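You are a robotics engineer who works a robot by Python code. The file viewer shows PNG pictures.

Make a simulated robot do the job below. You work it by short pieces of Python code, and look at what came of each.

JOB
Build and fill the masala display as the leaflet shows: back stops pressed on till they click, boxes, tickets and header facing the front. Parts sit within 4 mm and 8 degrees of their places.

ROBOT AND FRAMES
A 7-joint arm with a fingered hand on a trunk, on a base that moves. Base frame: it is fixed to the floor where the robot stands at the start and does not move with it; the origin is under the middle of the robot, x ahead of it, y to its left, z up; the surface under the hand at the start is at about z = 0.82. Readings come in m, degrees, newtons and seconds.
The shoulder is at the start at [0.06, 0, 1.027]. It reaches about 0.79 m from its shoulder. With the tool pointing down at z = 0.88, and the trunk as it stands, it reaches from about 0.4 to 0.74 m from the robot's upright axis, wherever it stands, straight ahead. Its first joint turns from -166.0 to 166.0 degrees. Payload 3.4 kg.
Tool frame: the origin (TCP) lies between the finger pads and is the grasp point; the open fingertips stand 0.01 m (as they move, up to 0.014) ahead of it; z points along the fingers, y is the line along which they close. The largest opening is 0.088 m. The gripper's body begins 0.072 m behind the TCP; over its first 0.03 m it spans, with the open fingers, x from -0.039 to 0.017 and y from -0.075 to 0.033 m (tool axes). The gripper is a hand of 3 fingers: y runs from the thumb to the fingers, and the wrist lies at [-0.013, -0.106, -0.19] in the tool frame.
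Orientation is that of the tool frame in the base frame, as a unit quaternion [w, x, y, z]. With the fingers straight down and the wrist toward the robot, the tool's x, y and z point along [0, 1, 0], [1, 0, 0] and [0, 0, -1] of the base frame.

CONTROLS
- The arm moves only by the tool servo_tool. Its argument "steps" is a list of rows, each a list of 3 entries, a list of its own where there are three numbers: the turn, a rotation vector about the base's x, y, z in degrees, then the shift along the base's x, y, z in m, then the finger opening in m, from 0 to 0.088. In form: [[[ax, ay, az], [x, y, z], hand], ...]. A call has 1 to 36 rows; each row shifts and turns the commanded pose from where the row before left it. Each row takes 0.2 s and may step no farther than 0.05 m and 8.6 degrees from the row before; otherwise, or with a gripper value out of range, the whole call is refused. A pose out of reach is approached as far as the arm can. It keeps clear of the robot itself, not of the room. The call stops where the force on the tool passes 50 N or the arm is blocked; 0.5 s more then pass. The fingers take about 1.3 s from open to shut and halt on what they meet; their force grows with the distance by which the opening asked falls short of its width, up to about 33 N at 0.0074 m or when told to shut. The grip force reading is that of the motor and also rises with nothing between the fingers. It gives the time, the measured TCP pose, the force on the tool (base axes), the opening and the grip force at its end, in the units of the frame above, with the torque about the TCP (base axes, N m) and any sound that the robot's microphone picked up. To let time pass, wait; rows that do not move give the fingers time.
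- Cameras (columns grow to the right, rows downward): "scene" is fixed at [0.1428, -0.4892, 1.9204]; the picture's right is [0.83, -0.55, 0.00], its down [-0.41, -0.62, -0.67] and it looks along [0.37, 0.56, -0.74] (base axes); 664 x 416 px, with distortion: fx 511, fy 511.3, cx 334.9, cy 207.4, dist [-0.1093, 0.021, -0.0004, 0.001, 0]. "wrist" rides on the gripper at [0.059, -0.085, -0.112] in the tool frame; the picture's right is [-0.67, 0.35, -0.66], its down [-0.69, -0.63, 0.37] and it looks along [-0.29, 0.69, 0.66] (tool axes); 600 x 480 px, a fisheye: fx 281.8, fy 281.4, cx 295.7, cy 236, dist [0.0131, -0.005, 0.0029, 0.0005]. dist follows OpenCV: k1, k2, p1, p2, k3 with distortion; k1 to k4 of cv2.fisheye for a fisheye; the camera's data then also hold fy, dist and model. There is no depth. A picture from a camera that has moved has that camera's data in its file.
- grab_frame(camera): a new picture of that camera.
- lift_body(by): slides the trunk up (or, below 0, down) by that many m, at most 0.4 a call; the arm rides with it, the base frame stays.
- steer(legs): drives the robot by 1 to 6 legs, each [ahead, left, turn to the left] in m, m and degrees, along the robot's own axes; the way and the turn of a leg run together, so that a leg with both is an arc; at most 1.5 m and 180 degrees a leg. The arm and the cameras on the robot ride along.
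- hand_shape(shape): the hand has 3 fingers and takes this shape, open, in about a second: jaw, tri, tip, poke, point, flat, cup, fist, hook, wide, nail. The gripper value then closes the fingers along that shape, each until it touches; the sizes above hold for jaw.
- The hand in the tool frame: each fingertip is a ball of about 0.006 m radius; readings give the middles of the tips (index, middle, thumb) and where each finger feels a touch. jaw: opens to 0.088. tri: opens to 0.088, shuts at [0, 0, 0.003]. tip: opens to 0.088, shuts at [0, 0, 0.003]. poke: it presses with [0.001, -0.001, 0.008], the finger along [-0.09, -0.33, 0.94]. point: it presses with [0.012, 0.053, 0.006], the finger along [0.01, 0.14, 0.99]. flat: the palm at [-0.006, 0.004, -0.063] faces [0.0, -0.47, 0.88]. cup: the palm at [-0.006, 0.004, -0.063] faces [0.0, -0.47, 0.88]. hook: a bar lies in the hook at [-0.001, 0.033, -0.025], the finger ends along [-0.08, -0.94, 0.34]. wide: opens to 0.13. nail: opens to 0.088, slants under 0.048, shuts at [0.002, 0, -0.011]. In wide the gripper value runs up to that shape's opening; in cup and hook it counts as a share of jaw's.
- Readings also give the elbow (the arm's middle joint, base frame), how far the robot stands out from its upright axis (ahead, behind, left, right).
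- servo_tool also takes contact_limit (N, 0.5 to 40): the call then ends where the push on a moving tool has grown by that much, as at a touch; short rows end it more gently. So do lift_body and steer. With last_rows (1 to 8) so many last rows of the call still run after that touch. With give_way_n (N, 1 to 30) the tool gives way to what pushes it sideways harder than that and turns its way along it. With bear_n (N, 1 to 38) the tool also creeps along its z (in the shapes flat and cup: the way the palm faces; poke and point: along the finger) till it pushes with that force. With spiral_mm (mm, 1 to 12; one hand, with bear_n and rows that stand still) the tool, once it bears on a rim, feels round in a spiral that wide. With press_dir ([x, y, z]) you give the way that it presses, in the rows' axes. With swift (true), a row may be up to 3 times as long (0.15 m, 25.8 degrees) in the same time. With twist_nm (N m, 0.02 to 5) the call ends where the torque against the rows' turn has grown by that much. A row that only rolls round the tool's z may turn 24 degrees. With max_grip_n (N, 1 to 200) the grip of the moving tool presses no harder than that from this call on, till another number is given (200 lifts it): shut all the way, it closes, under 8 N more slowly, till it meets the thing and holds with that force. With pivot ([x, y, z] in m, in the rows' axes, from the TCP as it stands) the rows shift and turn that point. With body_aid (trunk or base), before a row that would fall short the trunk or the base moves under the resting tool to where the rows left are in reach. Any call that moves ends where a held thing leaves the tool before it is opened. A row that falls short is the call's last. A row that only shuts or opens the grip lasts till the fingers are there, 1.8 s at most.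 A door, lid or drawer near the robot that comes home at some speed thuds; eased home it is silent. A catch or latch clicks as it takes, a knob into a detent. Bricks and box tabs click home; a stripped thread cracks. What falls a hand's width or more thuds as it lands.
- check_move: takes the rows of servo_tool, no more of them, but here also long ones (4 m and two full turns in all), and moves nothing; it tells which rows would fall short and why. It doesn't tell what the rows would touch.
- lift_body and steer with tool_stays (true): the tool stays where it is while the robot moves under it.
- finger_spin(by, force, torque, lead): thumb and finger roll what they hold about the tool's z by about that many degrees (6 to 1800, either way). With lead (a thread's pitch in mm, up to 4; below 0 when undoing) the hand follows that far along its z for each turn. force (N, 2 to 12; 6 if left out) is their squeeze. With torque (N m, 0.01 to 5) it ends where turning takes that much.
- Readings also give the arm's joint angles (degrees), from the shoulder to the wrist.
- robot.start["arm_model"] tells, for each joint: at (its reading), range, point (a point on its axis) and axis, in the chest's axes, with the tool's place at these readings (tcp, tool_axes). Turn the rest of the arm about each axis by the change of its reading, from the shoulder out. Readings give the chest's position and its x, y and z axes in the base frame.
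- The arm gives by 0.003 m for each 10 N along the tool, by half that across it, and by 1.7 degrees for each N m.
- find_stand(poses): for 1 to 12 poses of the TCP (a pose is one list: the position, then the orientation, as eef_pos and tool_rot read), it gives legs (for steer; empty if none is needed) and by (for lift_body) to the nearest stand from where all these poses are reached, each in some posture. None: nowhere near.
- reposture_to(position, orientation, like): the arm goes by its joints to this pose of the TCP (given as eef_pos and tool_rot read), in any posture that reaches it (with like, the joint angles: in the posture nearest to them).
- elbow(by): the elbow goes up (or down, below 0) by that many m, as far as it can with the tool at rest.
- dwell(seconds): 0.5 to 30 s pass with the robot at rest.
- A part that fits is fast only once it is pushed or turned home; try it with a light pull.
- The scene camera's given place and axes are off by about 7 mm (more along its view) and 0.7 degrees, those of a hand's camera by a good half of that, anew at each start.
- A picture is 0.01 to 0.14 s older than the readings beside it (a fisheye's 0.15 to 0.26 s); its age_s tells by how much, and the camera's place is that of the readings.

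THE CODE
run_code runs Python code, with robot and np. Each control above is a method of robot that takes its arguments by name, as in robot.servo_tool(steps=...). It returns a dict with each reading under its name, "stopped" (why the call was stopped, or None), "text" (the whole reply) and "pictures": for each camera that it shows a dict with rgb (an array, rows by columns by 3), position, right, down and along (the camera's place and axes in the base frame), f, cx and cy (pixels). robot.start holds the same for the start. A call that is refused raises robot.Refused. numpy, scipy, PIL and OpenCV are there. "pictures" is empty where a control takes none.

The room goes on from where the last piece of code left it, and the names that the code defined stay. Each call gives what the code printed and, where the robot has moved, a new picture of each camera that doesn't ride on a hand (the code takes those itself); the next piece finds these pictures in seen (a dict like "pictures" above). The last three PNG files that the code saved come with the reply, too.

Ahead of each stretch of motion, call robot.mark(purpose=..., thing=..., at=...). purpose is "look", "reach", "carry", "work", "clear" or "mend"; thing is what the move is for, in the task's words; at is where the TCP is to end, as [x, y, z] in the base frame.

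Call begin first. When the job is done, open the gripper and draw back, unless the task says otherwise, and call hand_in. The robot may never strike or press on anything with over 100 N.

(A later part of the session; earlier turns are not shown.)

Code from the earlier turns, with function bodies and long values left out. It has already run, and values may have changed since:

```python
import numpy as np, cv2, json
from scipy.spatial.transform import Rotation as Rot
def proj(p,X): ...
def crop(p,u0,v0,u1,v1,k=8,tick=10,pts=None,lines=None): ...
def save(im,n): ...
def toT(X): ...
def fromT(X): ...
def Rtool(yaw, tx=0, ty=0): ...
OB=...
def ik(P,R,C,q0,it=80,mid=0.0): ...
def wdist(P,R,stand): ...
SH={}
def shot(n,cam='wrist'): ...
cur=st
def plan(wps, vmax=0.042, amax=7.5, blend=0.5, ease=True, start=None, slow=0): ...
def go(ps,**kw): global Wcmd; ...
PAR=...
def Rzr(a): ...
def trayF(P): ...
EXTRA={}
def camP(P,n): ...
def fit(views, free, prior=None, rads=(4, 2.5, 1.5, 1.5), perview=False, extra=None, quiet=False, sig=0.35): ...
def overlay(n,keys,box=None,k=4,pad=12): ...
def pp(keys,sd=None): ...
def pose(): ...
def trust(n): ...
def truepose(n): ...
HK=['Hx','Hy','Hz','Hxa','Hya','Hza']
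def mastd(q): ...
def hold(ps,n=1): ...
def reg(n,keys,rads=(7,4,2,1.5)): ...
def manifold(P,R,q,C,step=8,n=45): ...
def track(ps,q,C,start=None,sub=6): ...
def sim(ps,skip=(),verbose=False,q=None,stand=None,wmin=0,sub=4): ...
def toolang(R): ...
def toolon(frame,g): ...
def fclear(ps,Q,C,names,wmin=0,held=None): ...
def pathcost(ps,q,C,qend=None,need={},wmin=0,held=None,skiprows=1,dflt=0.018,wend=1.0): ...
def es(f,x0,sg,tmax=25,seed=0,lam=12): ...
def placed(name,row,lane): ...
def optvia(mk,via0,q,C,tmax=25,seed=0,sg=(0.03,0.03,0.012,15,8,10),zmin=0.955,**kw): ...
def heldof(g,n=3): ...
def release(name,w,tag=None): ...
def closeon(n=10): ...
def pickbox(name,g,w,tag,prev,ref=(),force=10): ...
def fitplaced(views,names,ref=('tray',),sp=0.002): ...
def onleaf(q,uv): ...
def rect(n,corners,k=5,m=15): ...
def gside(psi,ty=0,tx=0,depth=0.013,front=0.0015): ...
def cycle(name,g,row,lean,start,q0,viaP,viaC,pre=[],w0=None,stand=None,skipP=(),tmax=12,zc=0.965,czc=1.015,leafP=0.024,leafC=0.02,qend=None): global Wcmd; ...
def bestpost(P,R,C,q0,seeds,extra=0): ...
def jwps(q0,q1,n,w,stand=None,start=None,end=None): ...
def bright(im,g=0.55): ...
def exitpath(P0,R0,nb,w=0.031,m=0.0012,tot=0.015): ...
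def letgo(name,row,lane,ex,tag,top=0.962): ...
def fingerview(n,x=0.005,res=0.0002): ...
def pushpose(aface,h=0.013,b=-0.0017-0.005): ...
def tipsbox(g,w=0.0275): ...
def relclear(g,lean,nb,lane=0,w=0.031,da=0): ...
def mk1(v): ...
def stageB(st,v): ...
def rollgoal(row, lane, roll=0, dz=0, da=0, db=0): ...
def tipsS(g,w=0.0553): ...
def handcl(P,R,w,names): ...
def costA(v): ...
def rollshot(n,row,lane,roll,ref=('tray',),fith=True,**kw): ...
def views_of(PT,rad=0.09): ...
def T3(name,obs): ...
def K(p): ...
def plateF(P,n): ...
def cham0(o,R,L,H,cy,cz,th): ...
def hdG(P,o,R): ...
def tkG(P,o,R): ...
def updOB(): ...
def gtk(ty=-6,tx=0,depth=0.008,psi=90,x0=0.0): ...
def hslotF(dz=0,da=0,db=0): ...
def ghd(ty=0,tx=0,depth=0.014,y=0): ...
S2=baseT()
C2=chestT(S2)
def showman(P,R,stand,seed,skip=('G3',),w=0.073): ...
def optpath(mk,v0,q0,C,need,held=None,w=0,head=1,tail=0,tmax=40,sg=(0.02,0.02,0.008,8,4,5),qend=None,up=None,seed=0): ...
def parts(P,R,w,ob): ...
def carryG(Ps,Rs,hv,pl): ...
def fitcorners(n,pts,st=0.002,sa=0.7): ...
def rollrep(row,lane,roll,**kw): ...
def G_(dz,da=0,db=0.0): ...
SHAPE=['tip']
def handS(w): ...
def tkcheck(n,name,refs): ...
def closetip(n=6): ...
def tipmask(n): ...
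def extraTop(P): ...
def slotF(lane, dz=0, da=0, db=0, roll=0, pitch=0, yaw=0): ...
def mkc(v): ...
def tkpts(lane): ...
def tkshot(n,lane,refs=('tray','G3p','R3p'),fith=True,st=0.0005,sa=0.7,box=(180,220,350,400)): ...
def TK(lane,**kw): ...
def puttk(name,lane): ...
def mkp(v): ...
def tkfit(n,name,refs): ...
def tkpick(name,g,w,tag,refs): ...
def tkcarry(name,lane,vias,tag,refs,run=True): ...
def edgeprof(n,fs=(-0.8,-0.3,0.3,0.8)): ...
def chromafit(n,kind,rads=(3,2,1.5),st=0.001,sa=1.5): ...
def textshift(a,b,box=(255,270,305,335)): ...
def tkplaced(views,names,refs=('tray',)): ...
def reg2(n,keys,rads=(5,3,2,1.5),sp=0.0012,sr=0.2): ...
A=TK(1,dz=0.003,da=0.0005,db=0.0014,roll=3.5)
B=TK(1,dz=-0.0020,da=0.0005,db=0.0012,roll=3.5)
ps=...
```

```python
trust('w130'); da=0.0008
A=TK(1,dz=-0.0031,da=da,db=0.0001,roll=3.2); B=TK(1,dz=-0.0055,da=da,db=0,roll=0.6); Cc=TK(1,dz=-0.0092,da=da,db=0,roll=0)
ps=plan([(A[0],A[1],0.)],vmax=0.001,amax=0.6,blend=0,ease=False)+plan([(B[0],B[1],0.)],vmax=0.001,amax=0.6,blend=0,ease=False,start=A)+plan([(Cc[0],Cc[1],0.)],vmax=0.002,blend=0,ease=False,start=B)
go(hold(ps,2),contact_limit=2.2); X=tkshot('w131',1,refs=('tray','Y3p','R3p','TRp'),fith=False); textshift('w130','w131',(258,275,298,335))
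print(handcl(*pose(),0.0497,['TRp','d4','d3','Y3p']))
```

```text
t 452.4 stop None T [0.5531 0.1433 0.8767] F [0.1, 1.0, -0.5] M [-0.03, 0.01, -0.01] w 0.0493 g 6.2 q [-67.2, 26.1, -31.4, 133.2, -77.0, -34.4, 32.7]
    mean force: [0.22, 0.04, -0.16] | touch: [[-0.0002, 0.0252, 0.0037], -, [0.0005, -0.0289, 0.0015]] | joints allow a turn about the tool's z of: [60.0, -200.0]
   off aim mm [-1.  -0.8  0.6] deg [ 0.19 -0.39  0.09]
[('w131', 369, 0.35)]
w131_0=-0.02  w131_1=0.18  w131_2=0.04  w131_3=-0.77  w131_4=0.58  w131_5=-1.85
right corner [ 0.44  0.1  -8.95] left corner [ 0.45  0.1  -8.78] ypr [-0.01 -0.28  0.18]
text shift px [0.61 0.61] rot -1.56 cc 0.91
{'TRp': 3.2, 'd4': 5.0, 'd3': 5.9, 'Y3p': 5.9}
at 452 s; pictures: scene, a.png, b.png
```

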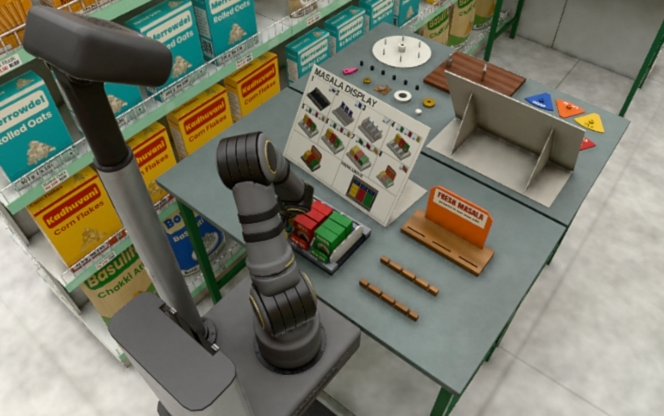

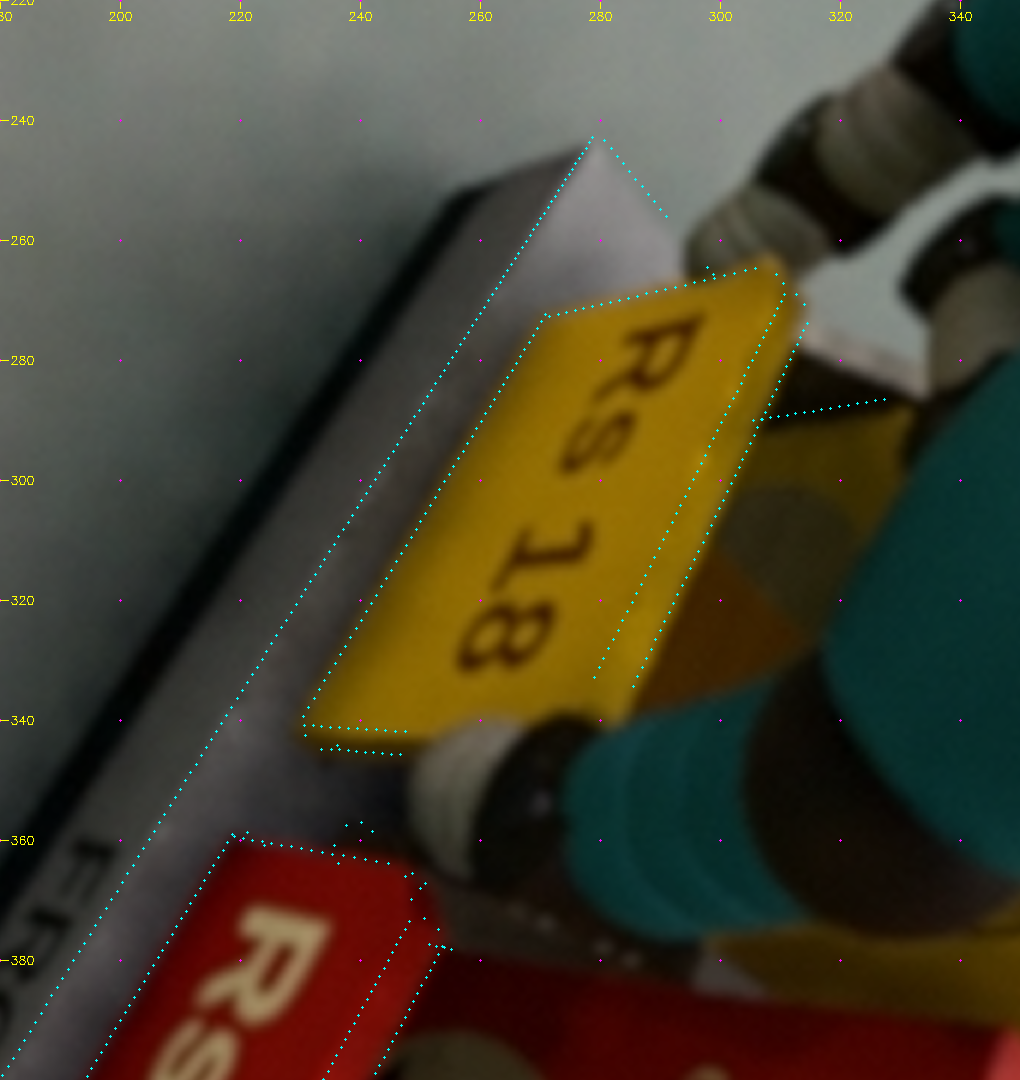

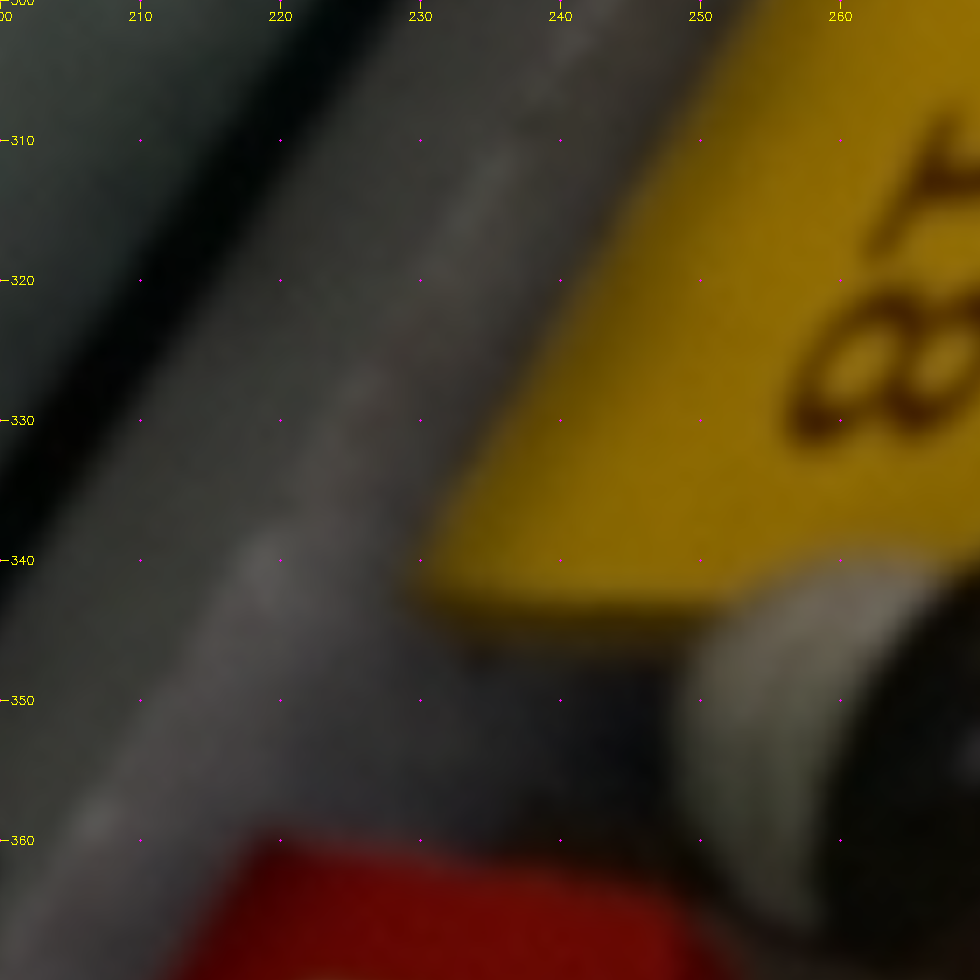

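```python
P0,R0=pose(); robot.mark(purpose='clear',thing='yellow ticket',at=[float(x) for x in P0+[0,0,0.05]])
go([(P0+fromT([0,0.0007,0]),R0,0.056),(P0+fromT([0,0.0014,0]),R0,0.060),(P0+fromT([0,0.0014,0]),R0,0.060),(P0+fromT([0,0.0014,0]),R0,0.060)])
print(cur['fingertips'],cur.get('touch'))
puttk('TY',1); shot('w132'); tipmask('w132'); reg('w132',['tray','Y3p','R3p'],rads=(4,3,2,1.5)); trust('w132')
save(overlay('w132',['TYp','TRp','tray'],(150,220,350,470),4),'a.png')
tkplaced(['w132'],['TYp','TRp'])
PAR['hH']+=PAR['HDz']; PAR['HDz']=0.0; PAR['ht']=0.004; updOB(); print(PAR['hH'])
SHAPE[0]='jaw'
def hslotF(dz=0,da=0,db=0,roll=0,pitch=0,yaw=0):
    # dz: the lower corner above the rail's top; roll>0 lifts the left end, roll<0 the right end
    o,R=trayF(PAR); Rl=Rot.from_euler('ZYX',[yaw,pitch,roll],degrees=True).as_matrix(); e=np.array([0,-np.sign(roll or 1)*PAR['hL']/2,0])
    c=np.array([PAR['hdu']+da,db,PAR['Th']+dz])+e-Rl@e
    return o+R@c,R@Rl
for ty in (-10,0,10,20):
    g=ghd(ty,0,0.015); P,R=toolon(plateF(PAR,'HD'),g); q,e=ik(P,R,C2,[5,45,-30,80,-100,-30,80]); Pp,Rp_=toolon(hslotF(0),g); q2,e2=ik(Pp,Rp_,C2,q)
    print(ty,np.round(q),np.round(q2),wdist(P,R,S2),wdist(Pp,Rp_,S2))
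SHAPE[0]='tip'
```

```text
t 454.3 stop None T [0.5533 0.1451 0.8772] F [-0.2, -0.3, 0.0] M [0.01, 0.02, -0.02] w 0.0609 g 0.0 q [-67.2, 26.2, -31.3, 132.9, -77.1, -34.3, 33.0]
    mean force: [0.02, 0.05, -0.23] | joints allow a turn about the tool's z of: [60.0, -200.0]
   off aim mm [-0.3 -0.4  0.8] deg [ 0.   -0.11  0.1 ]
[[0.0009, 0.0349, 0.0042], [-0.0064, -0.0027, -0.04], [0.0003, -0.0373, 0.0028]] None
[('w132', 189, 0.29)]
w132_0=0.01  w132_1=0.02  w132_2=-0.10  w132_3=-0.54  w132_4=0.21  w132_5=-0.23
[('w132', 340, 0.3)]
TYpy=65.70(0.22)  TYpz=13.58(0.49)  TYpYa=-0.89(0.50)  TRpy=-0.30(0.12)  TRpz=13.81(0.50)  TRpYa=-1.22(0.52)
0.15033027895832685
-10 [ -26.   46.  -47.   89. -121.  -28.  130.] [-101.   66.  -88.  111. -116.  -42.  171.] 0.457 0.383
0 [ -17.   44.  -40.   87. -117.  -33.  126.] [ -98.   46.  -79.  116. -123.  -28.  171.] 0.463 0.364
10 [  -9.   44.  -35.   85. -111.  -40.  124.] [ -87.   26.  -65.  120. -131.  -15.  171.] 0.47 0.346
20 [  -2.   46.  -31.   81. -106.  -48.  123.] [ -52.   13.  -30.  124. -114.   -6.  149.] 0.479 0.33
at 454 s; pictures: scene, a.png
```

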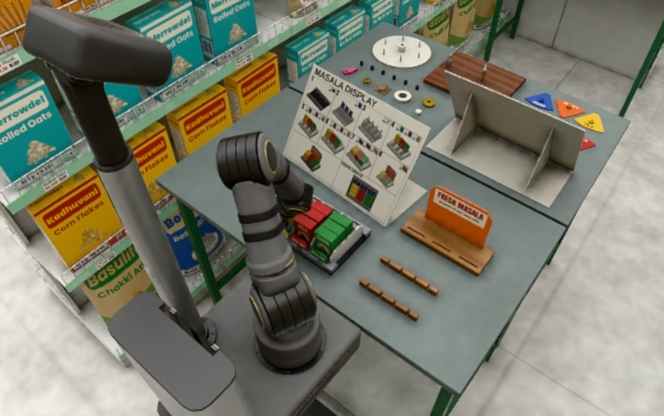

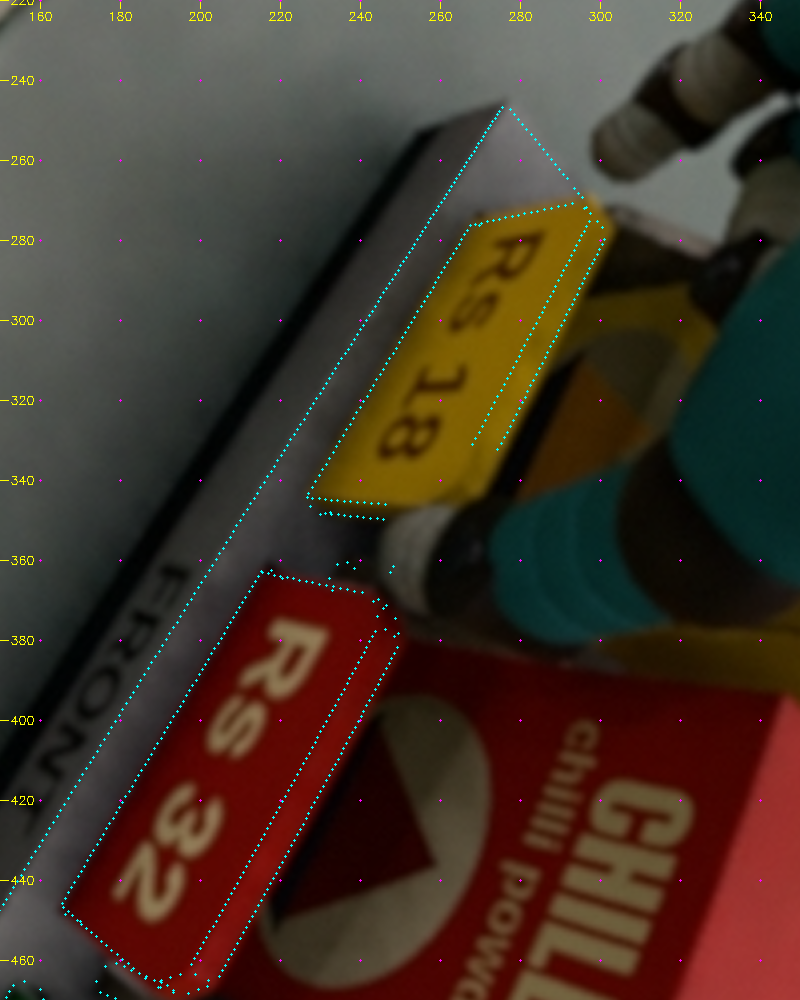

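```python
SHAPE[0]='jaw'
for ty in (5,):
    g=ghd(ty,0,0.015); P,R=toolon(plateF(PAR,'HD'),g); Pp,Rp_=toolon(hslotF(0),g)
    for nm,(a,b),seeds in (('pick',(P,R),([-9,44,-35,85,-111,-40,124],)),('place',(Pp,Rp_),([-20,20,10,118,-60,20,90],))):
        for s in seeds:
            q,e=ik(a,b,C2,s); print(nm,round(e,4))
            for m in manifold(a,b,q,C2,step=25,n=8): print('    ',np.round(m),mastd(m))
SHAPE[0]='tip'
```

```text
pick 0.0
     [ -27.  110. -118.   86.  -37.  -92.  140.] 0.114
     [ -32.   98. -105.   86.  -50.  -84.  132.] 0.114
     [-33.  85. -92.  86. -63. -75. 126.] 0.114
     [-33.  72. -80.  86. -76. -64. 122.] 0.114
     [-29.  60. -67.  86. -88. -54. 120.] 0.114
     [ -22.   51.  -52.   86. -101.  -44.  121.] 0.114
     [ -12.   44.  -37.   86. -114.  -37.  125.] 0.114
     [  -2.   40.  -22.   86. -128.  -31.  131.] 0.114
     [   8.   38.   -8.   86. -142.  -27.  139.] 0.114
     [  18.   38.    6.   86. -158.  -24.  150.] 0.114
place 0.0002
     [-95.  37. -75. 118.  57.  23. -11.] 0.06
     [-90.  30. -68. 118.  39.  18.   2.] 0.073
     [-85.  25. -61. 118.  22.  15.  16.] 0.085
     [-79.  21. -53. 118.   5.  14.  31.] 0.095
     [-71.  18. -44. 118. -12.  15.  45.] 0.104
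     [-61.  16. -33. 118. -26.  16.  57.] 0.111
     [-48.  14. -18. 118. -38.  17.  66.] 0.114
     [-33.  14.  -2. 118. -47.  19.  74.] 0.114
     [-18.  14.  14. 118. -55.  22.  79.] 0.114
     [ -2.  16.  31. 118. -62.  25.  84.] 0.114
     [ 13.  19.  48. 118. -70.  30.  89.] 0.114
     [ 25.  27.  63. 118. -79.  37.  92.] 0.114
     [ 33.  38.  76. 118. -88.  48.  94.] 0.114
     [ 37.  53.  85. 118. -98.  61.  93.] 0.114
     [  37.   70.   93.  118. -108.   74.   90.] 0.114
     [  36.   86.   99.  118. -118.   87.   84.] 0.114
     [  32.  101.  107.  118. -129.   99.   77.] 0.114
at 454 s; pictures: none, as the robot has not moved
```

```python
gHd=ghd(5,0,0.015); PgH,RgH=toolon((plateF(PAR,'HD')[0],plateF(PAR,'HD')[1]),gHd); print(np.round(toT(PgH),4),toolang(RgH))
RgH=Rtool(0,0,5); Ph=PgH+[0,0,0.038]
q0=np.array(cur['joint angles']); P0,R0=pose()
def mkp(v):
    wps=[(P0+fromT([-0.001,0,0.02]),R0,0.060),(P0+fromT([-0.001,0,0.055]),R0,0.060)]+[(fromT(x[:3]),Rtool(*x[3:]),0.06) for x in v]+[(Ph,RgH,0.06)]
    return plan(wps,vmax=0.036,amax=7.5,blend=0.4,start=(P0,R0),slow=1)
vP=optpath(mkp,[(0.60,0.11,0.96,80,0,-3),(0.72,-0.05,0.995,40,0,5),(0.81,-0.18,1.005,10,0,5)],q0,C2,dict(leaf=0.025,HD=0.02,HD2=0.015,Y1p=0.012,R1p=0.015,R2p=0.015,G2p=0.015,Y3p=0.004,R3p=0.005),w=0.06,tmax=35,sg=(0.015,0.015,0.008,6,3,3))
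ps=mkp(vP); qh=sim(ps,verbose=True)
SHAPE[0]='jaw'
qg=sim(plan([(PgH,RgH,0.03)],vmax=0.008,start=(Ph,RgH)),q=qh)
gg=np.array([(0,b,c) for b in np.linspace(-1,1,9) for c in (0,0.3,0.6,0.87)])*[0,PAR['hL']/2,PAR['hH']]; heldH=(gg-gHd[0])@gHd[1]
hv=toolon(hslotF(0.008,da=0.002,db=-0.002,roll=-1.5),gHd)
def mkc(v,Ps=PgH,Rs=RgH):
    pre=[(Ps+[0,0,z],Rs,0.0) for z in (0.003,0.008,0.015,0.023,0.030)]
    wps=[(Ps+fromT([-0.01,0.002,0.042]),Rs,0.0)]+[(fromT(x[:3]),Rtool(*x[3:]),0.0) for x in v]+[(hv[0]+fromT([0.008,-0.01,0.008]),hv[1],0.0),(hv[0],hv[1],0.0)]
    return pre+plan(wps,vmax=0.026,amax=6.0,blend=0.6,start=pre[-1][:2],slow=1)
svO={k:OB.pop(k) for k in ('HD','HD2')}
ps2=mkc([(0.76,-0.19,1.005,0,0,5),(0.725,-0.08,1.003,0,0,5)]); q=sim(ps2,q=qg,verbose=True)
Q=np.array([a[0] for a in track(ps2,qg,C2,sub=2)]); cl=fclear(ps2[5:],Q[5:],C2,[k for k in OB if k not in('table',)],0.004,heldH); print(sorted((round(float(v),4),k) for k,v in cl.items())[:7])
OB.update(svO); SHAPE[0]='tip'
```

```text
[ 0.8534 -0.2117  0.9588] [-0.0021 -1.6342  4.998 ]
es 288 161 -> 148 s 0.22
[(0.596, 0.123, 0.939, 82.455, 4.122, -4.68), (0.752, -0.026, 0.983, 39.226, 0.707, 4.193), (0.827, -0.173, 0.999, 10.35, -1.794, 4.339)]
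[0.552 0.146 0.899] [-69.  21. -32. 133. -84. -32.  40.] 0.0001 [(0.009, 'Y3p'), (0.012, 'R3p')]
[0.557 0.144 0.929] [-70.  15. -35. 133. -96. -31.  51.] 0.0001 [(0.011, 'R3p'), (0.015, 'Y3p')]
[0.583 0.129 0.938] [-65.  17. -37. 131. -95. -37.  51.] 0.0 [(0.011, 'R3p'), (0.014, 'Y3p')]
[0.611 0.109 0.943] [-61.  18. -40. 129. -94. -41.  54.] 0.0 [(0.015, 'R1p'), (0.016, 'R3p')]
[0.636 0.085 0.95 ] [-58.  19. -42. 127. -96. -42.  60.] 0.0 [(0.023, 'R1p'), (0.024, 'R2p')]
[0.661 0.061 0.957] [-56.  20. -45. 124. -98. -43.  66.] 0.0 [(0.03, 'G2p'), (0.033, 'G1p')]
[0.686 0.037 0.965] [-53.  22. -47. 121. -99. -44.  72.] 0.0 [(0.038, 'G2p'), (0.051, 'G1p')]
[0.712 0.013 0.972] [ -51.   25.  -49.  117. -101.  -45.   79.] 0.0 [(0.052, 'G2p'), (0.065, 'p1')]
[ 0.737 -0.012  0.979] [ -48.   28.  -51.  113. -102.  -46.   87.] 0.0 [(0.073, 'G2p'), (0.073, 'leaf')]
[ 0.758 -0.039  0.984] [ -45.   31.  -52.  109. -103.  -47.   93.] 0.0 [(0.052, 'leaf'), (0.098, 'G2p')]
[ 0.775 -0.07   0.988] [ -42.   33.  -54.  106. -103.  -48.   97.] 0.0002 [(0.035, 'leaf'), (0.086, 'HD')]
[ 0.791 -0.102  0.991] [ -39.   36.  -55.  102. -103.  -48.  102.] 0.0 [(0.026, 'leaf'), (0.053, 'HD')]
[ 0.807 -0.133  0.995] [ -35.   39.  -57.   98. -103.  -49.  107.] 0.0 [(0.025, 'HD2'), (0.035, 'HD')]
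[ 0.823 -0.164  0.998] [ -31.   42.  -58.   93. -103.  -50.  113.] 0.0 [(0.017, 'HD2'), (0.036, 'HD')]
[ 0.836 -0.186  0.998] [ -29.   45.  -58.   90. -103.  -49.  117.] 0.0002 [(0.023, 'HD2'), (0.04, 'HD')]
[ 0.845 -0.2    0.997] [ -27.   47.  -58.   88. -102.  -48.  120.] 0.0001 [(0.029, 'HD2'), (0.044, 'HD')]
[ 0.851 -0.208  0.997] [ -26.   48.  -58.   87. -101.  -48.  122.] 0.0001 [(0.033, 'HD2'), (0.047, 'HD')]
[ 0.853 -0.212  0.997] [ -25.   48.  -58.   86. -101.  -48.  123.] 0.0 [(0.034, 'HD2'), (0.047, 'HD')]
sim rows 18 err 0.0002 q [ -25.   48.  -58.   86. -101.  -48.  123.] mast 0.103 lim j4 14 dq 11 min|q6| 31 min|q2| 15 clear [(0.009, 'Y3p'), (0.011, 'R3p'), (0.015, 'R1p'), (0.016, 'TYp')]
sim rows 7 err 0.0 q [-24.  51. -55.  88. -96. -44. 117.] mast 0.114 lim j7 50 dq 1 min|q6| 44 min|q2| 49 clear [(0.011, 'HD2'), (0.012, 'HD'), (0.111, 'HO'), (0.134, 'leaf')]
[ 0.853 -0.212  0.962] [-24.  51. -55.  88. -96. -45. 118.] 0.0 [(0.114, 'HO'), (0.131, 'leaf')]
[ 0.853 -0.212  0.967] [-24.  51. -55.  88. -97. -45. 119.] 0.0 [(0.119, 'HO'), (0.132, 'leaf')]
[ 0.853 -0.212  0.974] [-24.  50. -56.  87. -98. -46. 119.] 0.0 [(0.126, 'HO'), (0.134, 'leaf')]
[ 0.853 -0.212  0.982] [-25.  50. -57.  87. -99. -46. 121.] 0.0 [(0.134, 'HO'), (0.134, 'leaf')]
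[ 0.853 -0.212  0.989] [ -25.   49.  -57.   87. -100.  -47.  122.] 0.0 [(0.133, 'leaf'), (0.141, 'HO')]
[ 0.843 -0.209  0.996] [ -27.   47.  -59.   90. -101.  -47.  121.] 0.0001 [(0.131, 'leaf'), (0.148, 'HO')]
[ 0.821 -0.204  1.002] [ -31.   42.  -61.   97. -102.  -45.  119.] 0.0 [(0.129, 'leaf'), (0.154, 'HO')]
[ 0.797 -0.199  1.003] [ -36.   37.  -63.  104. -102.  -43.  116.] 0.0 [(0.13, 'leaf'), (0.155, 'HO')]
[ 0.774 -0.192  1.004] [ -41.   32.  -65.  110. -103.  -40.  114.] 0.0 [(0.132, 'leaf'), (0.156, 'HO')]
[ 0.757 -0.177  1.005] [ -47.   29.  -68.  115. -105.  -37.  114.] 0.0 [(0.128, 'leaf'), (0.157, 'HO')]
[ 0.749 -0.154  1.004] [ -54.   26.  -71.  118. -107.  -34.  117.] 0.0 [(0.116, 'leaf'), (0.158, 'HO')]
[ 0.741 -0.13   1.004] [ -61.   24.  -73.  121. -109.  -30.  121.] 0.0 [(0.106, 'leaf'), (0.154, 'G2p')]
[ 0.734 -0.107  1.003] [ -68.   23.  -76.  123. -110.  -27.  125.] 0.0 [(0.101, 'leaf'), (0.134, 'G2p')]
[ 0.727 -0.082  1.003] [ -75.   24.  -79.  124. -112.  -26.  130.] 0.0 [(0.1, 'leaf'), (0.116, 'G2p')]
[ 0.724 -0.058  1.003] [ -81.   26.  -81.  125. -113.  -25.  135.] 0.0 [(0.102, 'leaf'), (0.103, 'G2p')]
[ 0.722 -0.033  1.003] [ -86.   29.  -82.  124. -114.  -25.  141.] 0.0 [(0.095, 'G2p'), (0.104, 'leaf')]
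[ 0.721 -0.008  1.004] [ -89.   33.  -82.  122. -114.  -26.  146.] 0.0 [(0.093, 'G2p'), (0.105, 'p1')]
[0.72  0.017 1.004] [ -92.   36.  -83.  121. -115.  -27.  152.] 0.0 [(0.093, 'G2p'), (0.098, 'R2p')]
[0.718 0.042 1.004] [ -94.   40.  -83.  119. -116.  -29.  158.] 0.0 [(0.093, 'G2p'), (0.093, 'R2p')]
[0.716 0.06  1.003] [ -96.   43.  -82.  117. -116.  -30.  162.] 0.0002 [(0.091, 'R2p'), (0.093, 'G2p')]
[0.713 0.071 1.   ] [ -97.   44.  -82.  117. -116.  -30.  164.] 0.0001 [(0.087, 'R2p'), (0.092, 'G2p')]
[0.71  0.077 0.997] [ -98.   45.  -82.  116. -116.  -30.  165.] 0.0 [(0.083, 'R2p'), (0.091, 'G2p')]
[0.709 0.08  0.996] [ -98.   46.  -82.  116. -116.  -30.  166.] 0.0 [(0.081, 'R2p'), (0.088, 'Y2p')]
sim rows 23 err 0.0002 q [ -98.   46.  -82.  116. -116.  -30.  166.] mast 0.048 lim j7 6 dq 7 min|q6| 25 min|q2| 23 clear [(0.081, 'R2p'), (0.088, 'Y2p'), (0.09, 'G2p'), (0.1, 'leaf')]
[(0.008, 'railB'), (0.0124, 'd1'), (0.0127, 'd2'), (0.0131, 'd3'), (0.0144, 'd4'), (0.0196, 'HO'), (0.0253, 'tray')]
at 454 s; pictures: none, as the robot has not moved
```

```python
out={}
for ty in (-15,-22):
    SHAPE[0]='tip'
    gHd=ghd(ty,0,0.016); PgH,_=toolon(plateF(PAR,'HD'),gHd); RgH=Rtool(0,0,ty); Ph=PgH+[0,0,0.038]
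    qe,e=ik(Ph,RgH,C2,[0,40,-5,86,-80,20,95]); print('qe',np.round(qe),round(e,4))
    vP=optpath(mkp,[(0.60,0.11,0.95,75,0,-15),(0.72,-0.05,0.99,35,0,ty-8),(0.81,-0.18,1.005,8,0,ty-3)],q0,C2,dict(leaf=0.025,HD=0.02,HD2=0.015,Y1p=0.012,R1p=0.015,R2p=0.015,G2p=0.015,Y3p=0.004,R3p=0.005),w=0.06,tmax=35,sg=(0.015,0.015,0.008,6,4,5),qend=qe)
    ps=mkp(vP); qh=sim(ps); SHAPE[0]='jaw'
    qg=sim(plan([(PgH,RgH,0.03)],vmax=0.008,start=(Ph,RgH)),q=qh)
    hv=toolon(hslotF(0.008,da=0.002,db=-0.002,roll=-1.5),gHd)
    svO={k:OB.pop(k) for k in ('HD','HD2')}
    ps2=mkc([(0.76,-0.19,1.005,0,0,ty),(0.725,-0.08,1.003,0,0,ty)],PgH,RgH); q=sim(ps2,q=qg); OB.update(svO)
    out[ty]=vP
    qq=camP(PAR,'w132'); Pt,Rt=truepose('w132'); L=PAR['hL']/2
    X=(np.array([[0,-L,0],[0,0,0],[0,L,0]])-gHd[0])@gHd[1]; print('bottom edge px',np.round(proj(qq,Pt+X@Rt.T)).tolist())
SHAPE[0]='tip'
```

```text
qe [ 25.  34.  25.  90. -51.  27.  26.] 0.0001
es 276 376 -> 257 s 0.41
[(0.606, 0.124, 0.949, 77.83, 2.979, -6.704), (0.76, -0.032, 0.974, 34.698, -0.543, -7.022), (0.815, -0.163, 1.001, 8.836, 1.205, -10.159)]
sim rows 18 err 0.0002 q [ -39.   52.  -66.   90. -112.  -34.  128.] mast 0.103 lim j4 14 dq 11 min|q6| 30 min|q2| 15 clear [(0.009, 'Y3p'), (0.012, 'R3p'), (0.016, 'TYp'), (0.02, 'HD2')]
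sim rows 7 err 0.0001 q [ -37.   54.  -61.   92. -107.  -29.  123.] mast 0.114 lim j7 45 dq 1 min|q6| 29 min|q2| 52 clear [(0.011, 'HD'), (0.011, 'HD2'), (0.098, 'leaf')]
sim rows 23 err 0.0002 q [-100.   79.  -95.  106. -113.  -53.  171.] mast 0.036 lim j7 1 dq 7 min|q6| 25 min|q2| 37 clear [(0.08, 'R2p'), (0.086, 'Y2p'), (0.089, 'G2p'), (0.098, 'leaf')]
bottom edge px [[229.0, 361.0], [168.0, 305.0], [99.0, 227.0]]
qe [ 15.  33.  16.  91. -57.  28.  33.] 0.0001
es 228 460 -> 257 s 0.47
[(0.591, 0.115, 0.939, 77.275, 1.264, -4.81), (0.746, -0.014, 0.977, 34.508, -1.653, -5.789), (0.823, -0.186, 1.013, 4.319, -0.219, -17.014)]
sim rows 19 err 0.0002 q [ -43.   54.  -68.   91. -117.  -30.  131.] mast 0.103 lim j4 14 dq 11 min|q6| 29 min|q2| 14 clear [(0.008, 'Y3p'), (0.012, 'R3p'), (0.015, 'TYp'), (0.015, 'Y1p')]
sim rows 7 err 0.0001 q [ -41.   56.  -63.   92. -113.  -25.  128.] mast 0.114 lim j7 41 dq 1 min|q6| 25 min|q2| 54 clear [(0.011, 'HD'), (0.011, 'HD2'), (0.089, 'leaf')]
sim rows 23 err 0.0002 q [ -98.   91. -101.  103. -110.  -62.  171.] mast 0.04 lim j7 1 dq 7 min|q6| 22 min|q2| 42 clear [(0.08, 'R2p'), (0.086, 'Y2p'), (0.088, 'G2p'), (0.09, 'leaf')]
bottom edge px [[212.0, 351.0], [156.0, 292.0], [90.0, 208.0]]
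at 454 s; pictures: none, as the robot has not moved
```

```python
import inspect
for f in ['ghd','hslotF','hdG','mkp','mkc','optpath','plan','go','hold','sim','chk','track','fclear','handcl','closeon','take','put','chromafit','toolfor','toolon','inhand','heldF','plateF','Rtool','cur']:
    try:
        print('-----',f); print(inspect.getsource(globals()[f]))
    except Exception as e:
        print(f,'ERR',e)
print(cur())
```

```text
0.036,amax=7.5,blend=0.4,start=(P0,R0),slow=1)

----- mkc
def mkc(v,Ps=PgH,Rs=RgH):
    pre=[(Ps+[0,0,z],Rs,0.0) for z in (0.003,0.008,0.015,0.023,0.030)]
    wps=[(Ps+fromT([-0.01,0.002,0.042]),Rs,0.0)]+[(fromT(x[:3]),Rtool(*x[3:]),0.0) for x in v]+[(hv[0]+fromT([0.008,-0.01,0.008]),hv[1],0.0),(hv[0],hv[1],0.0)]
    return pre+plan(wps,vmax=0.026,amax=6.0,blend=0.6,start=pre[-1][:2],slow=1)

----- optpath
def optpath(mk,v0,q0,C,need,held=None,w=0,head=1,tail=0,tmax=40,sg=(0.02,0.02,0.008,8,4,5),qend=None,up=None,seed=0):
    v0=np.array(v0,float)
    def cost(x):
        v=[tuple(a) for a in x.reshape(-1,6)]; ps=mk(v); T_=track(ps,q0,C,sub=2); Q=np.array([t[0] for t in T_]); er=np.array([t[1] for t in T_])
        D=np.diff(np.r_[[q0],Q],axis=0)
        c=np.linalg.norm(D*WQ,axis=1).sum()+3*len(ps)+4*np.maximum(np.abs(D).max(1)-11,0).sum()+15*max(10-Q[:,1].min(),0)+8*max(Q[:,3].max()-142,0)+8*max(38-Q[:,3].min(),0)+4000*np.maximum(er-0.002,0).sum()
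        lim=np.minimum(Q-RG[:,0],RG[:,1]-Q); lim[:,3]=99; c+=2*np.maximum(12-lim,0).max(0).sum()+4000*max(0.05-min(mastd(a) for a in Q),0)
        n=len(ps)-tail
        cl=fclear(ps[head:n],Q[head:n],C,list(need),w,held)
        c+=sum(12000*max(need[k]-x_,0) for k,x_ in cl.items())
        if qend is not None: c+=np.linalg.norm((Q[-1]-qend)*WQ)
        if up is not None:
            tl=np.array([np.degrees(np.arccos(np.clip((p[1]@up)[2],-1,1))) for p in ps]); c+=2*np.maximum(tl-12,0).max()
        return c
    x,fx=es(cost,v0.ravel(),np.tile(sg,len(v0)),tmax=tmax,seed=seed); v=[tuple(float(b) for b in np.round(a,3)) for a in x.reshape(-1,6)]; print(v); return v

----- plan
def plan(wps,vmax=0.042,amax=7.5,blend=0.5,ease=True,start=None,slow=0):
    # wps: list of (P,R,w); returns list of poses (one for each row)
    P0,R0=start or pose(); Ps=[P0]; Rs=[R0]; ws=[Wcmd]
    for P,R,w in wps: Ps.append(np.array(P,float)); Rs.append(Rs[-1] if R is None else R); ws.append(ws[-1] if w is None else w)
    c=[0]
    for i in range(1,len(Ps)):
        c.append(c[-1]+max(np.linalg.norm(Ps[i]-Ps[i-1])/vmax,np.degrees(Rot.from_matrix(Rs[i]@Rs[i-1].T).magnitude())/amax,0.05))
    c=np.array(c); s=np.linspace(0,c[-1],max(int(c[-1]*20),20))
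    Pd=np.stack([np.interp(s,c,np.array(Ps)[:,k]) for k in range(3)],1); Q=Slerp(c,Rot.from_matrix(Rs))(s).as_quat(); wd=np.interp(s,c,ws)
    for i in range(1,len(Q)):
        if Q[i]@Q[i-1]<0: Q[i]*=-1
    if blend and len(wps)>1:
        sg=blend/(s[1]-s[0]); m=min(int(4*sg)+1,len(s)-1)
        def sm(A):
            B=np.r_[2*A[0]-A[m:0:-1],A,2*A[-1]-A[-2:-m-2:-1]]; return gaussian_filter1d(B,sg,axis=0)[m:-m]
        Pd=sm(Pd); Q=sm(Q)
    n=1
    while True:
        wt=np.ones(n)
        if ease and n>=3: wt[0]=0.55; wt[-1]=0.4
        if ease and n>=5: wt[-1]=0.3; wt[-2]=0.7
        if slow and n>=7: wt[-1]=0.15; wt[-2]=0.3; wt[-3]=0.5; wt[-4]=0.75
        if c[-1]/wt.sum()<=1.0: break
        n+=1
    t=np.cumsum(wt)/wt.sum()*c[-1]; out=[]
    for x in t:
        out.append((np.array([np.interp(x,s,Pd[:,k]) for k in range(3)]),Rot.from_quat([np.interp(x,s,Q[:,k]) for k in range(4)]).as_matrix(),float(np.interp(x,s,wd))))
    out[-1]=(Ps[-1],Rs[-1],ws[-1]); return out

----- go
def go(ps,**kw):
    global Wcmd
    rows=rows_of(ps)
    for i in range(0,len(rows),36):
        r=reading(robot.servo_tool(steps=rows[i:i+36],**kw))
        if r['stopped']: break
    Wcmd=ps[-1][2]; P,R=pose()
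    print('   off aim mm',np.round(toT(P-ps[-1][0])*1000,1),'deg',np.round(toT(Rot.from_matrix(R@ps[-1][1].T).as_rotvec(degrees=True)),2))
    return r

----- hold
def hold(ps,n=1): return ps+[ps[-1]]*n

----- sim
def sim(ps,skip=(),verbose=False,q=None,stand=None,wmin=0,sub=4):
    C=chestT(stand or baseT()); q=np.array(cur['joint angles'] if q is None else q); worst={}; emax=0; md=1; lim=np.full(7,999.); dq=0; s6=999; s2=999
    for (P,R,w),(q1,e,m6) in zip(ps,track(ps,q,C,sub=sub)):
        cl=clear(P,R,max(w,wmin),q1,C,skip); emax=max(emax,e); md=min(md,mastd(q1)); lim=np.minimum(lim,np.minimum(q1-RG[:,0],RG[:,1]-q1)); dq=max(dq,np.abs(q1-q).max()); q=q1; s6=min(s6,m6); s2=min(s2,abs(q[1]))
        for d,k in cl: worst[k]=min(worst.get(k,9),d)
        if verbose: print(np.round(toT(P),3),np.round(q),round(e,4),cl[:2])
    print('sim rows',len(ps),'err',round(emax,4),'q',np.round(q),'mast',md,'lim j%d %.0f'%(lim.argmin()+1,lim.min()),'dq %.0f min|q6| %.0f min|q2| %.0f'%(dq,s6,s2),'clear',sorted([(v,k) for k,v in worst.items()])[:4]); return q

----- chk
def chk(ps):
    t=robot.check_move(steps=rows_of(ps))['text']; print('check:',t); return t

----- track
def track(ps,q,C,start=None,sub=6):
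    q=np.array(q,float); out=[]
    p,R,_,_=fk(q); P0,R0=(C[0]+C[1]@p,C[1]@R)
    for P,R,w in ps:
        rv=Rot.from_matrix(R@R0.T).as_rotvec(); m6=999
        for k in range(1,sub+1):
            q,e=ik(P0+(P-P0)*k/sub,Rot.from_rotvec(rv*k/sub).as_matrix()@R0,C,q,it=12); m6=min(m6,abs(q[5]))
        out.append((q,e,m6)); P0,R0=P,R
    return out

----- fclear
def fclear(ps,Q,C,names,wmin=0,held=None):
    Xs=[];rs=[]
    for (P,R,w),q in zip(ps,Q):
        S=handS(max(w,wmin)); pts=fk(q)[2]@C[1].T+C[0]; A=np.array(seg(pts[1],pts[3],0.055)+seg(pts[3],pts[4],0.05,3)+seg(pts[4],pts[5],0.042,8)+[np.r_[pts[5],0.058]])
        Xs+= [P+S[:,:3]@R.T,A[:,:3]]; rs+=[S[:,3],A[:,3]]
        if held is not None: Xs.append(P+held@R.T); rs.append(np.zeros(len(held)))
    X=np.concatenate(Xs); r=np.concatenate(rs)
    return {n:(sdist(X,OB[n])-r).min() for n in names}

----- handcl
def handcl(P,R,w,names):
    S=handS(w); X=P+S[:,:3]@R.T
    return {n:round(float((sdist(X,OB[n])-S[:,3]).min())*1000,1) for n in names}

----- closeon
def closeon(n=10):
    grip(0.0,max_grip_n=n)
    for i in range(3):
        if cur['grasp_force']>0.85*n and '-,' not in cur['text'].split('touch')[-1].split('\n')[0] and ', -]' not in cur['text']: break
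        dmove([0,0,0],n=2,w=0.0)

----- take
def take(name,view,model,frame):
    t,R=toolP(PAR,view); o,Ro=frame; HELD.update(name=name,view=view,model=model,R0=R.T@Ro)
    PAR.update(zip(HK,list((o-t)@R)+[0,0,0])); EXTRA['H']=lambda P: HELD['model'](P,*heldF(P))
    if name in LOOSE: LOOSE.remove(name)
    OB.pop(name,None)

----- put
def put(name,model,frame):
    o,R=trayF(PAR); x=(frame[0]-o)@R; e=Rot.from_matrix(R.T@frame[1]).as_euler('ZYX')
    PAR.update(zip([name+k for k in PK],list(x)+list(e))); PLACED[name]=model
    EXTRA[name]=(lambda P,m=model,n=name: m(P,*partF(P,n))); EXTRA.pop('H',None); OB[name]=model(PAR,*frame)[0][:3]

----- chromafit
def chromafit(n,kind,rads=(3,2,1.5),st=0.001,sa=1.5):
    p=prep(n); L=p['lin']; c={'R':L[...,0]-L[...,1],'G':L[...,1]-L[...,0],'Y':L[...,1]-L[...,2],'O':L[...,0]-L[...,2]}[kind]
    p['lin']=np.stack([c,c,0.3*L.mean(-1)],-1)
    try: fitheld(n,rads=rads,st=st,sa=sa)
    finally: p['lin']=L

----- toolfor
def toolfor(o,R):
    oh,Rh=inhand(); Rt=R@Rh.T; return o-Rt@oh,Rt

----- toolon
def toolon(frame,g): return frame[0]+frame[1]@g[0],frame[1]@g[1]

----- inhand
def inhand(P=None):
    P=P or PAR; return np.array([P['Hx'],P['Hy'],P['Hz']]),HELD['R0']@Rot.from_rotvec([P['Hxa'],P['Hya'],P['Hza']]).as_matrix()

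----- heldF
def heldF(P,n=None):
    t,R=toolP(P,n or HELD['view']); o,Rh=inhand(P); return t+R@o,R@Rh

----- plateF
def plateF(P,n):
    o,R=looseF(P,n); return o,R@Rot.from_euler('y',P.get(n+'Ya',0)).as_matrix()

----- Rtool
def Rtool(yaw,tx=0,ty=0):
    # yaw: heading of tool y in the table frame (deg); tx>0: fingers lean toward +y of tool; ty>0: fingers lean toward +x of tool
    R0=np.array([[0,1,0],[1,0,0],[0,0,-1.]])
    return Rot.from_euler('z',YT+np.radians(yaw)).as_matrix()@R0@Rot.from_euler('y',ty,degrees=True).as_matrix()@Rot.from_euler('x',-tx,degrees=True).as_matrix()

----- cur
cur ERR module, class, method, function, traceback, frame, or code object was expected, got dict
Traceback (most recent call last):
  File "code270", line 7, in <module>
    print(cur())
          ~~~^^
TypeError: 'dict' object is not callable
at 454 s; pictures: none, as the robot has not moved
```

```python
print(list(OB.keys())); print(list(EXTRA.keys())); print({k:round(v,4) for k,v in PAR.items() if k.startswith('HD') or k.startswith('hd')})
r=robot.grab_frame(camera='scene')
from PIL import Image
im=r['pictures']['scene']['rgb']; Image.fromarray(im).resize((1328,832),Image.LANCZOS).save('sc.png')
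r=robot.grab_frame(camera='wrist')
im=r['pictures']['wrist']['rgb']; Image.fromarray(im).resize((1200,960),Image.LANCZOS).save('wr.png')
```

```text
['leaf', 'table', 'shelf', 'tray', 'p1', 'railF', 'railB', 'p3', 'p2', 'd1', 'd2', 'd3', 'd4', 'R2p', 'Y2p', 'G2p', 'G1p', 'Y1p', 'R1p', 'Y3p', 'HO', 'R3p', 'G3p', 'd1t', 'd2t', 'd3t', 'd4t', 'TGp', 'TRp', 'TYp', 'HD', 'HD2']
['rack', 'p1', 'p2', 'p3', 'd1', 'd2', 'd3', 'd4', 'R2p', 'Y2p', 'G2p', 'G1p', 'Y1p', 'R1p', 'Y3p', 'HO', 'HD', 'R3p', 'G3p', 'TGp', 'TRp', 'TYp']
{'hdu': np.float64(0.076), 'hdw': np.float64(0.0044), 'hdl': np.float64(0.1802), 'HDu': np.float64(0.849), 'HDv': np.float64(-0.2134), 'HDa': np.float64(0.0024), 'HDz': 0.0, 'HDYa': np.float64(0.0284)}
at 454 s; pictures: sc.png, wr.png
```

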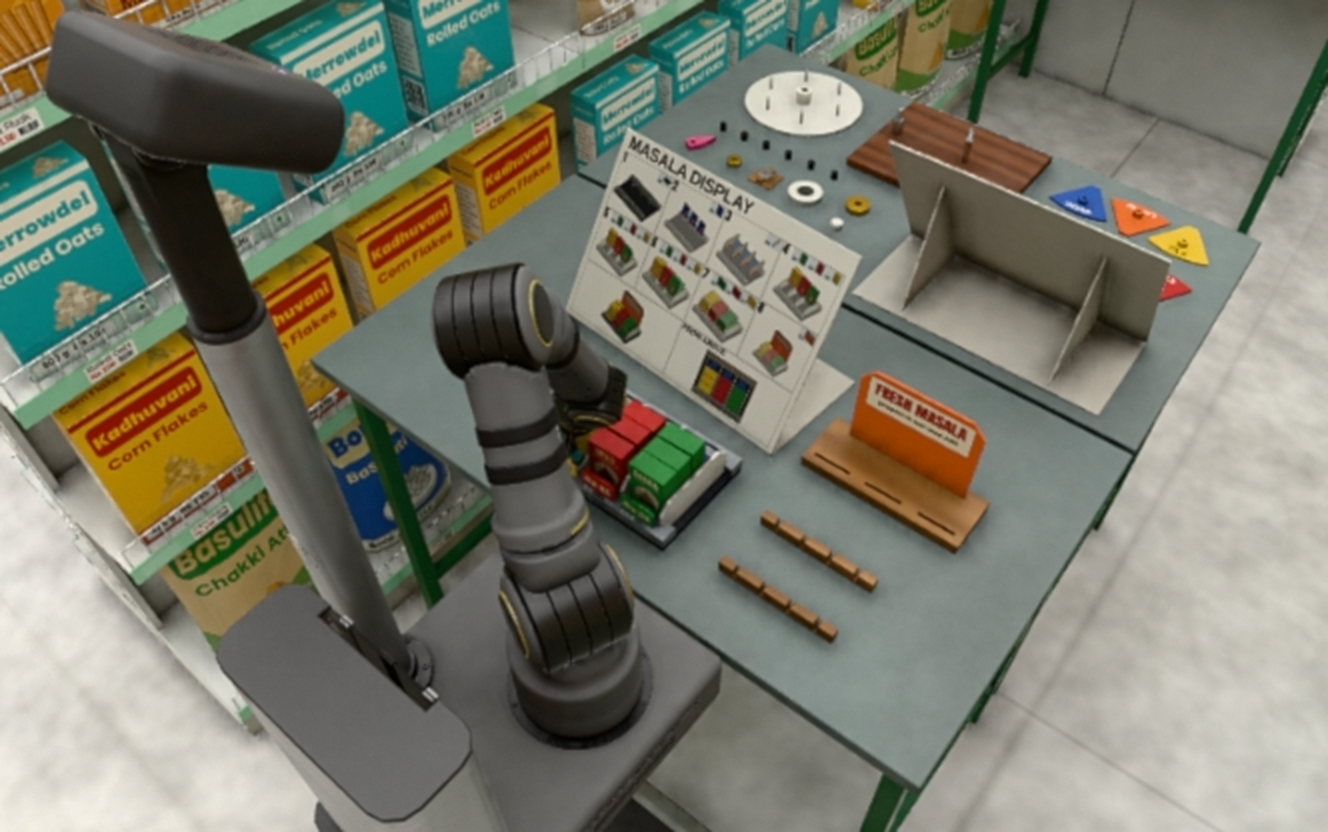

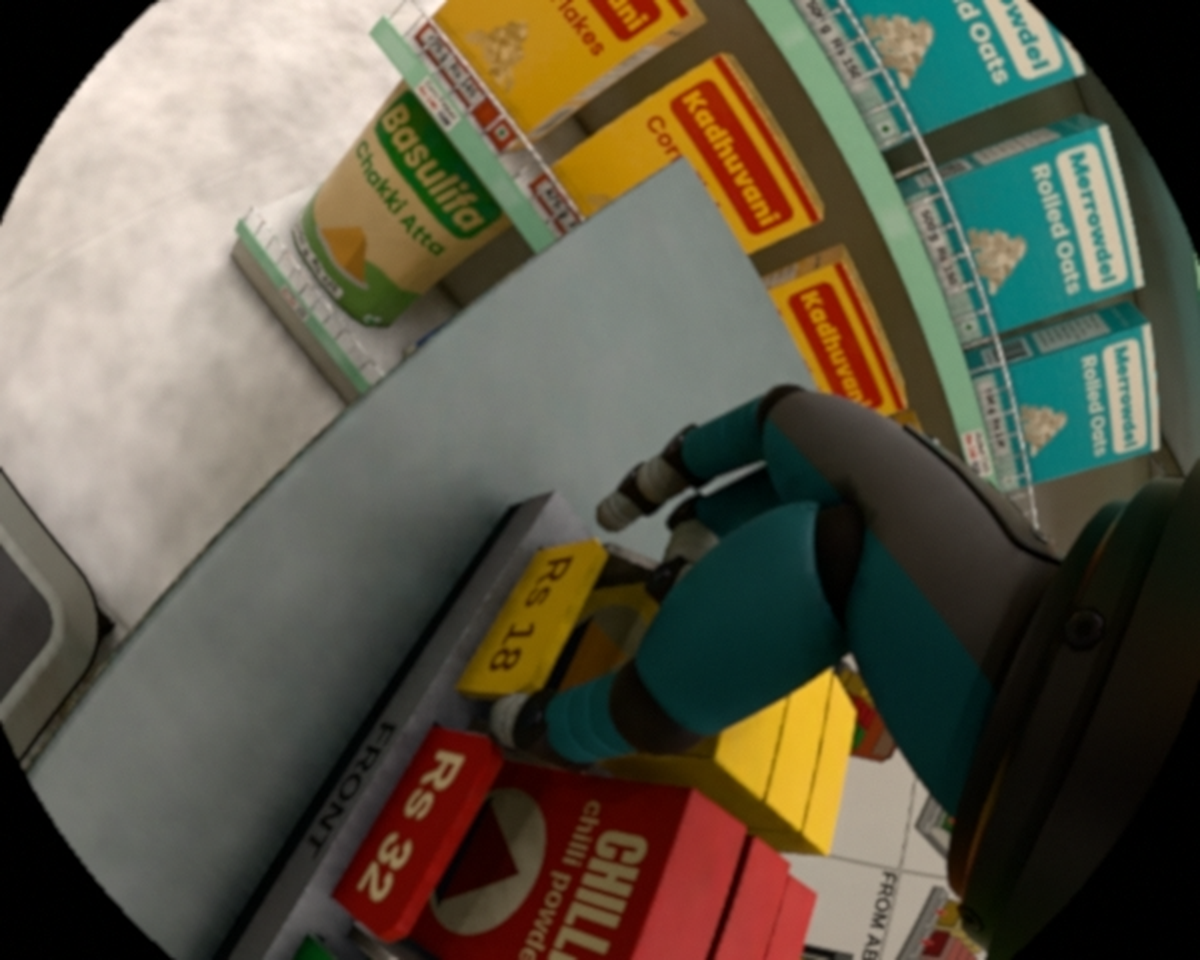

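```python
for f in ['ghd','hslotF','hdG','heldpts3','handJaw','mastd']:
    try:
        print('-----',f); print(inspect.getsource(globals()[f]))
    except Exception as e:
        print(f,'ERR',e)
print(toT(P0),toolang(R0)); print(toT(pose()[0]),toolang(pose()[1]))
print(toT(PgH),toolang(RgH),toT(Ph),toT(hv[0]),toolang(hv[1]))
```

```text
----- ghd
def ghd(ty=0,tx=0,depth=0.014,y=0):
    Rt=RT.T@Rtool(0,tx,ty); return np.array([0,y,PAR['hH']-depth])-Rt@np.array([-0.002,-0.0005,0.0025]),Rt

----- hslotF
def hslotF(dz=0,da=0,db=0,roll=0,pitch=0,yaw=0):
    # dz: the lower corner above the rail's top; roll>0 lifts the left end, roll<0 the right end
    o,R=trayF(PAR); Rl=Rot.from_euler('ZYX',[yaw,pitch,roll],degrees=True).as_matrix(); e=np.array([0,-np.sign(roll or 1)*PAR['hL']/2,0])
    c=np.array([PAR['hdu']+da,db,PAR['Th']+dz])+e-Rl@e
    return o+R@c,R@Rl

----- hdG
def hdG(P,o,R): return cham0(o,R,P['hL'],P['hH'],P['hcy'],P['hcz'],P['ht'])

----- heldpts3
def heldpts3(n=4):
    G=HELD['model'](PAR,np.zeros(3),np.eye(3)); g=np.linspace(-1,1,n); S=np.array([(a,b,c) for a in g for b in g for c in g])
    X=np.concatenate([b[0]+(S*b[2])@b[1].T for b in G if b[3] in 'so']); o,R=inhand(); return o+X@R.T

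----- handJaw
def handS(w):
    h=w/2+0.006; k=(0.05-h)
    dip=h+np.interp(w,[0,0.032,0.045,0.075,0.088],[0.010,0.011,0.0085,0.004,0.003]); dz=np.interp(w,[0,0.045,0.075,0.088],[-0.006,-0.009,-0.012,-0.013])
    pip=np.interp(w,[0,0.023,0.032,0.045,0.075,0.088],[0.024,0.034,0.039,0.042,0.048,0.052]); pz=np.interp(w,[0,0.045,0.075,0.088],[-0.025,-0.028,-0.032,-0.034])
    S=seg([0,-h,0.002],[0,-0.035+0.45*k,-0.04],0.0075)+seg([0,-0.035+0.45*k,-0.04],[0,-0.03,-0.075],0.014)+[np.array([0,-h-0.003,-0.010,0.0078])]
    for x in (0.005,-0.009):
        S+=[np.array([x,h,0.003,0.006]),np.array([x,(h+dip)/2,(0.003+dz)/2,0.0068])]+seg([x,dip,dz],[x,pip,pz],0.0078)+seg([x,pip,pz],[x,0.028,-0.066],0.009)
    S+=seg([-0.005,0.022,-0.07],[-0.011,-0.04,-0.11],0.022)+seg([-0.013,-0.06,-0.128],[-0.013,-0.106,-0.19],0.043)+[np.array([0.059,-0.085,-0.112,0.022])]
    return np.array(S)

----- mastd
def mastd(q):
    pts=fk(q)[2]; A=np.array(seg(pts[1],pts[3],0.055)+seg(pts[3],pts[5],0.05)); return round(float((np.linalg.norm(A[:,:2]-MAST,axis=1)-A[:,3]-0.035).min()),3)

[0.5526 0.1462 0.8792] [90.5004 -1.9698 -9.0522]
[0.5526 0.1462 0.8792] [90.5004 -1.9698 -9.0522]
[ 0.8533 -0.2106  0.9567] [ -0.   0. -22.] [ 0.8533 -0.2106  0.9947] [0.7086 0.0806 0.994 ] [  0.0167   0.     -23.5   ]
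at 454 s; pictures: none, as the robot has not moved
```

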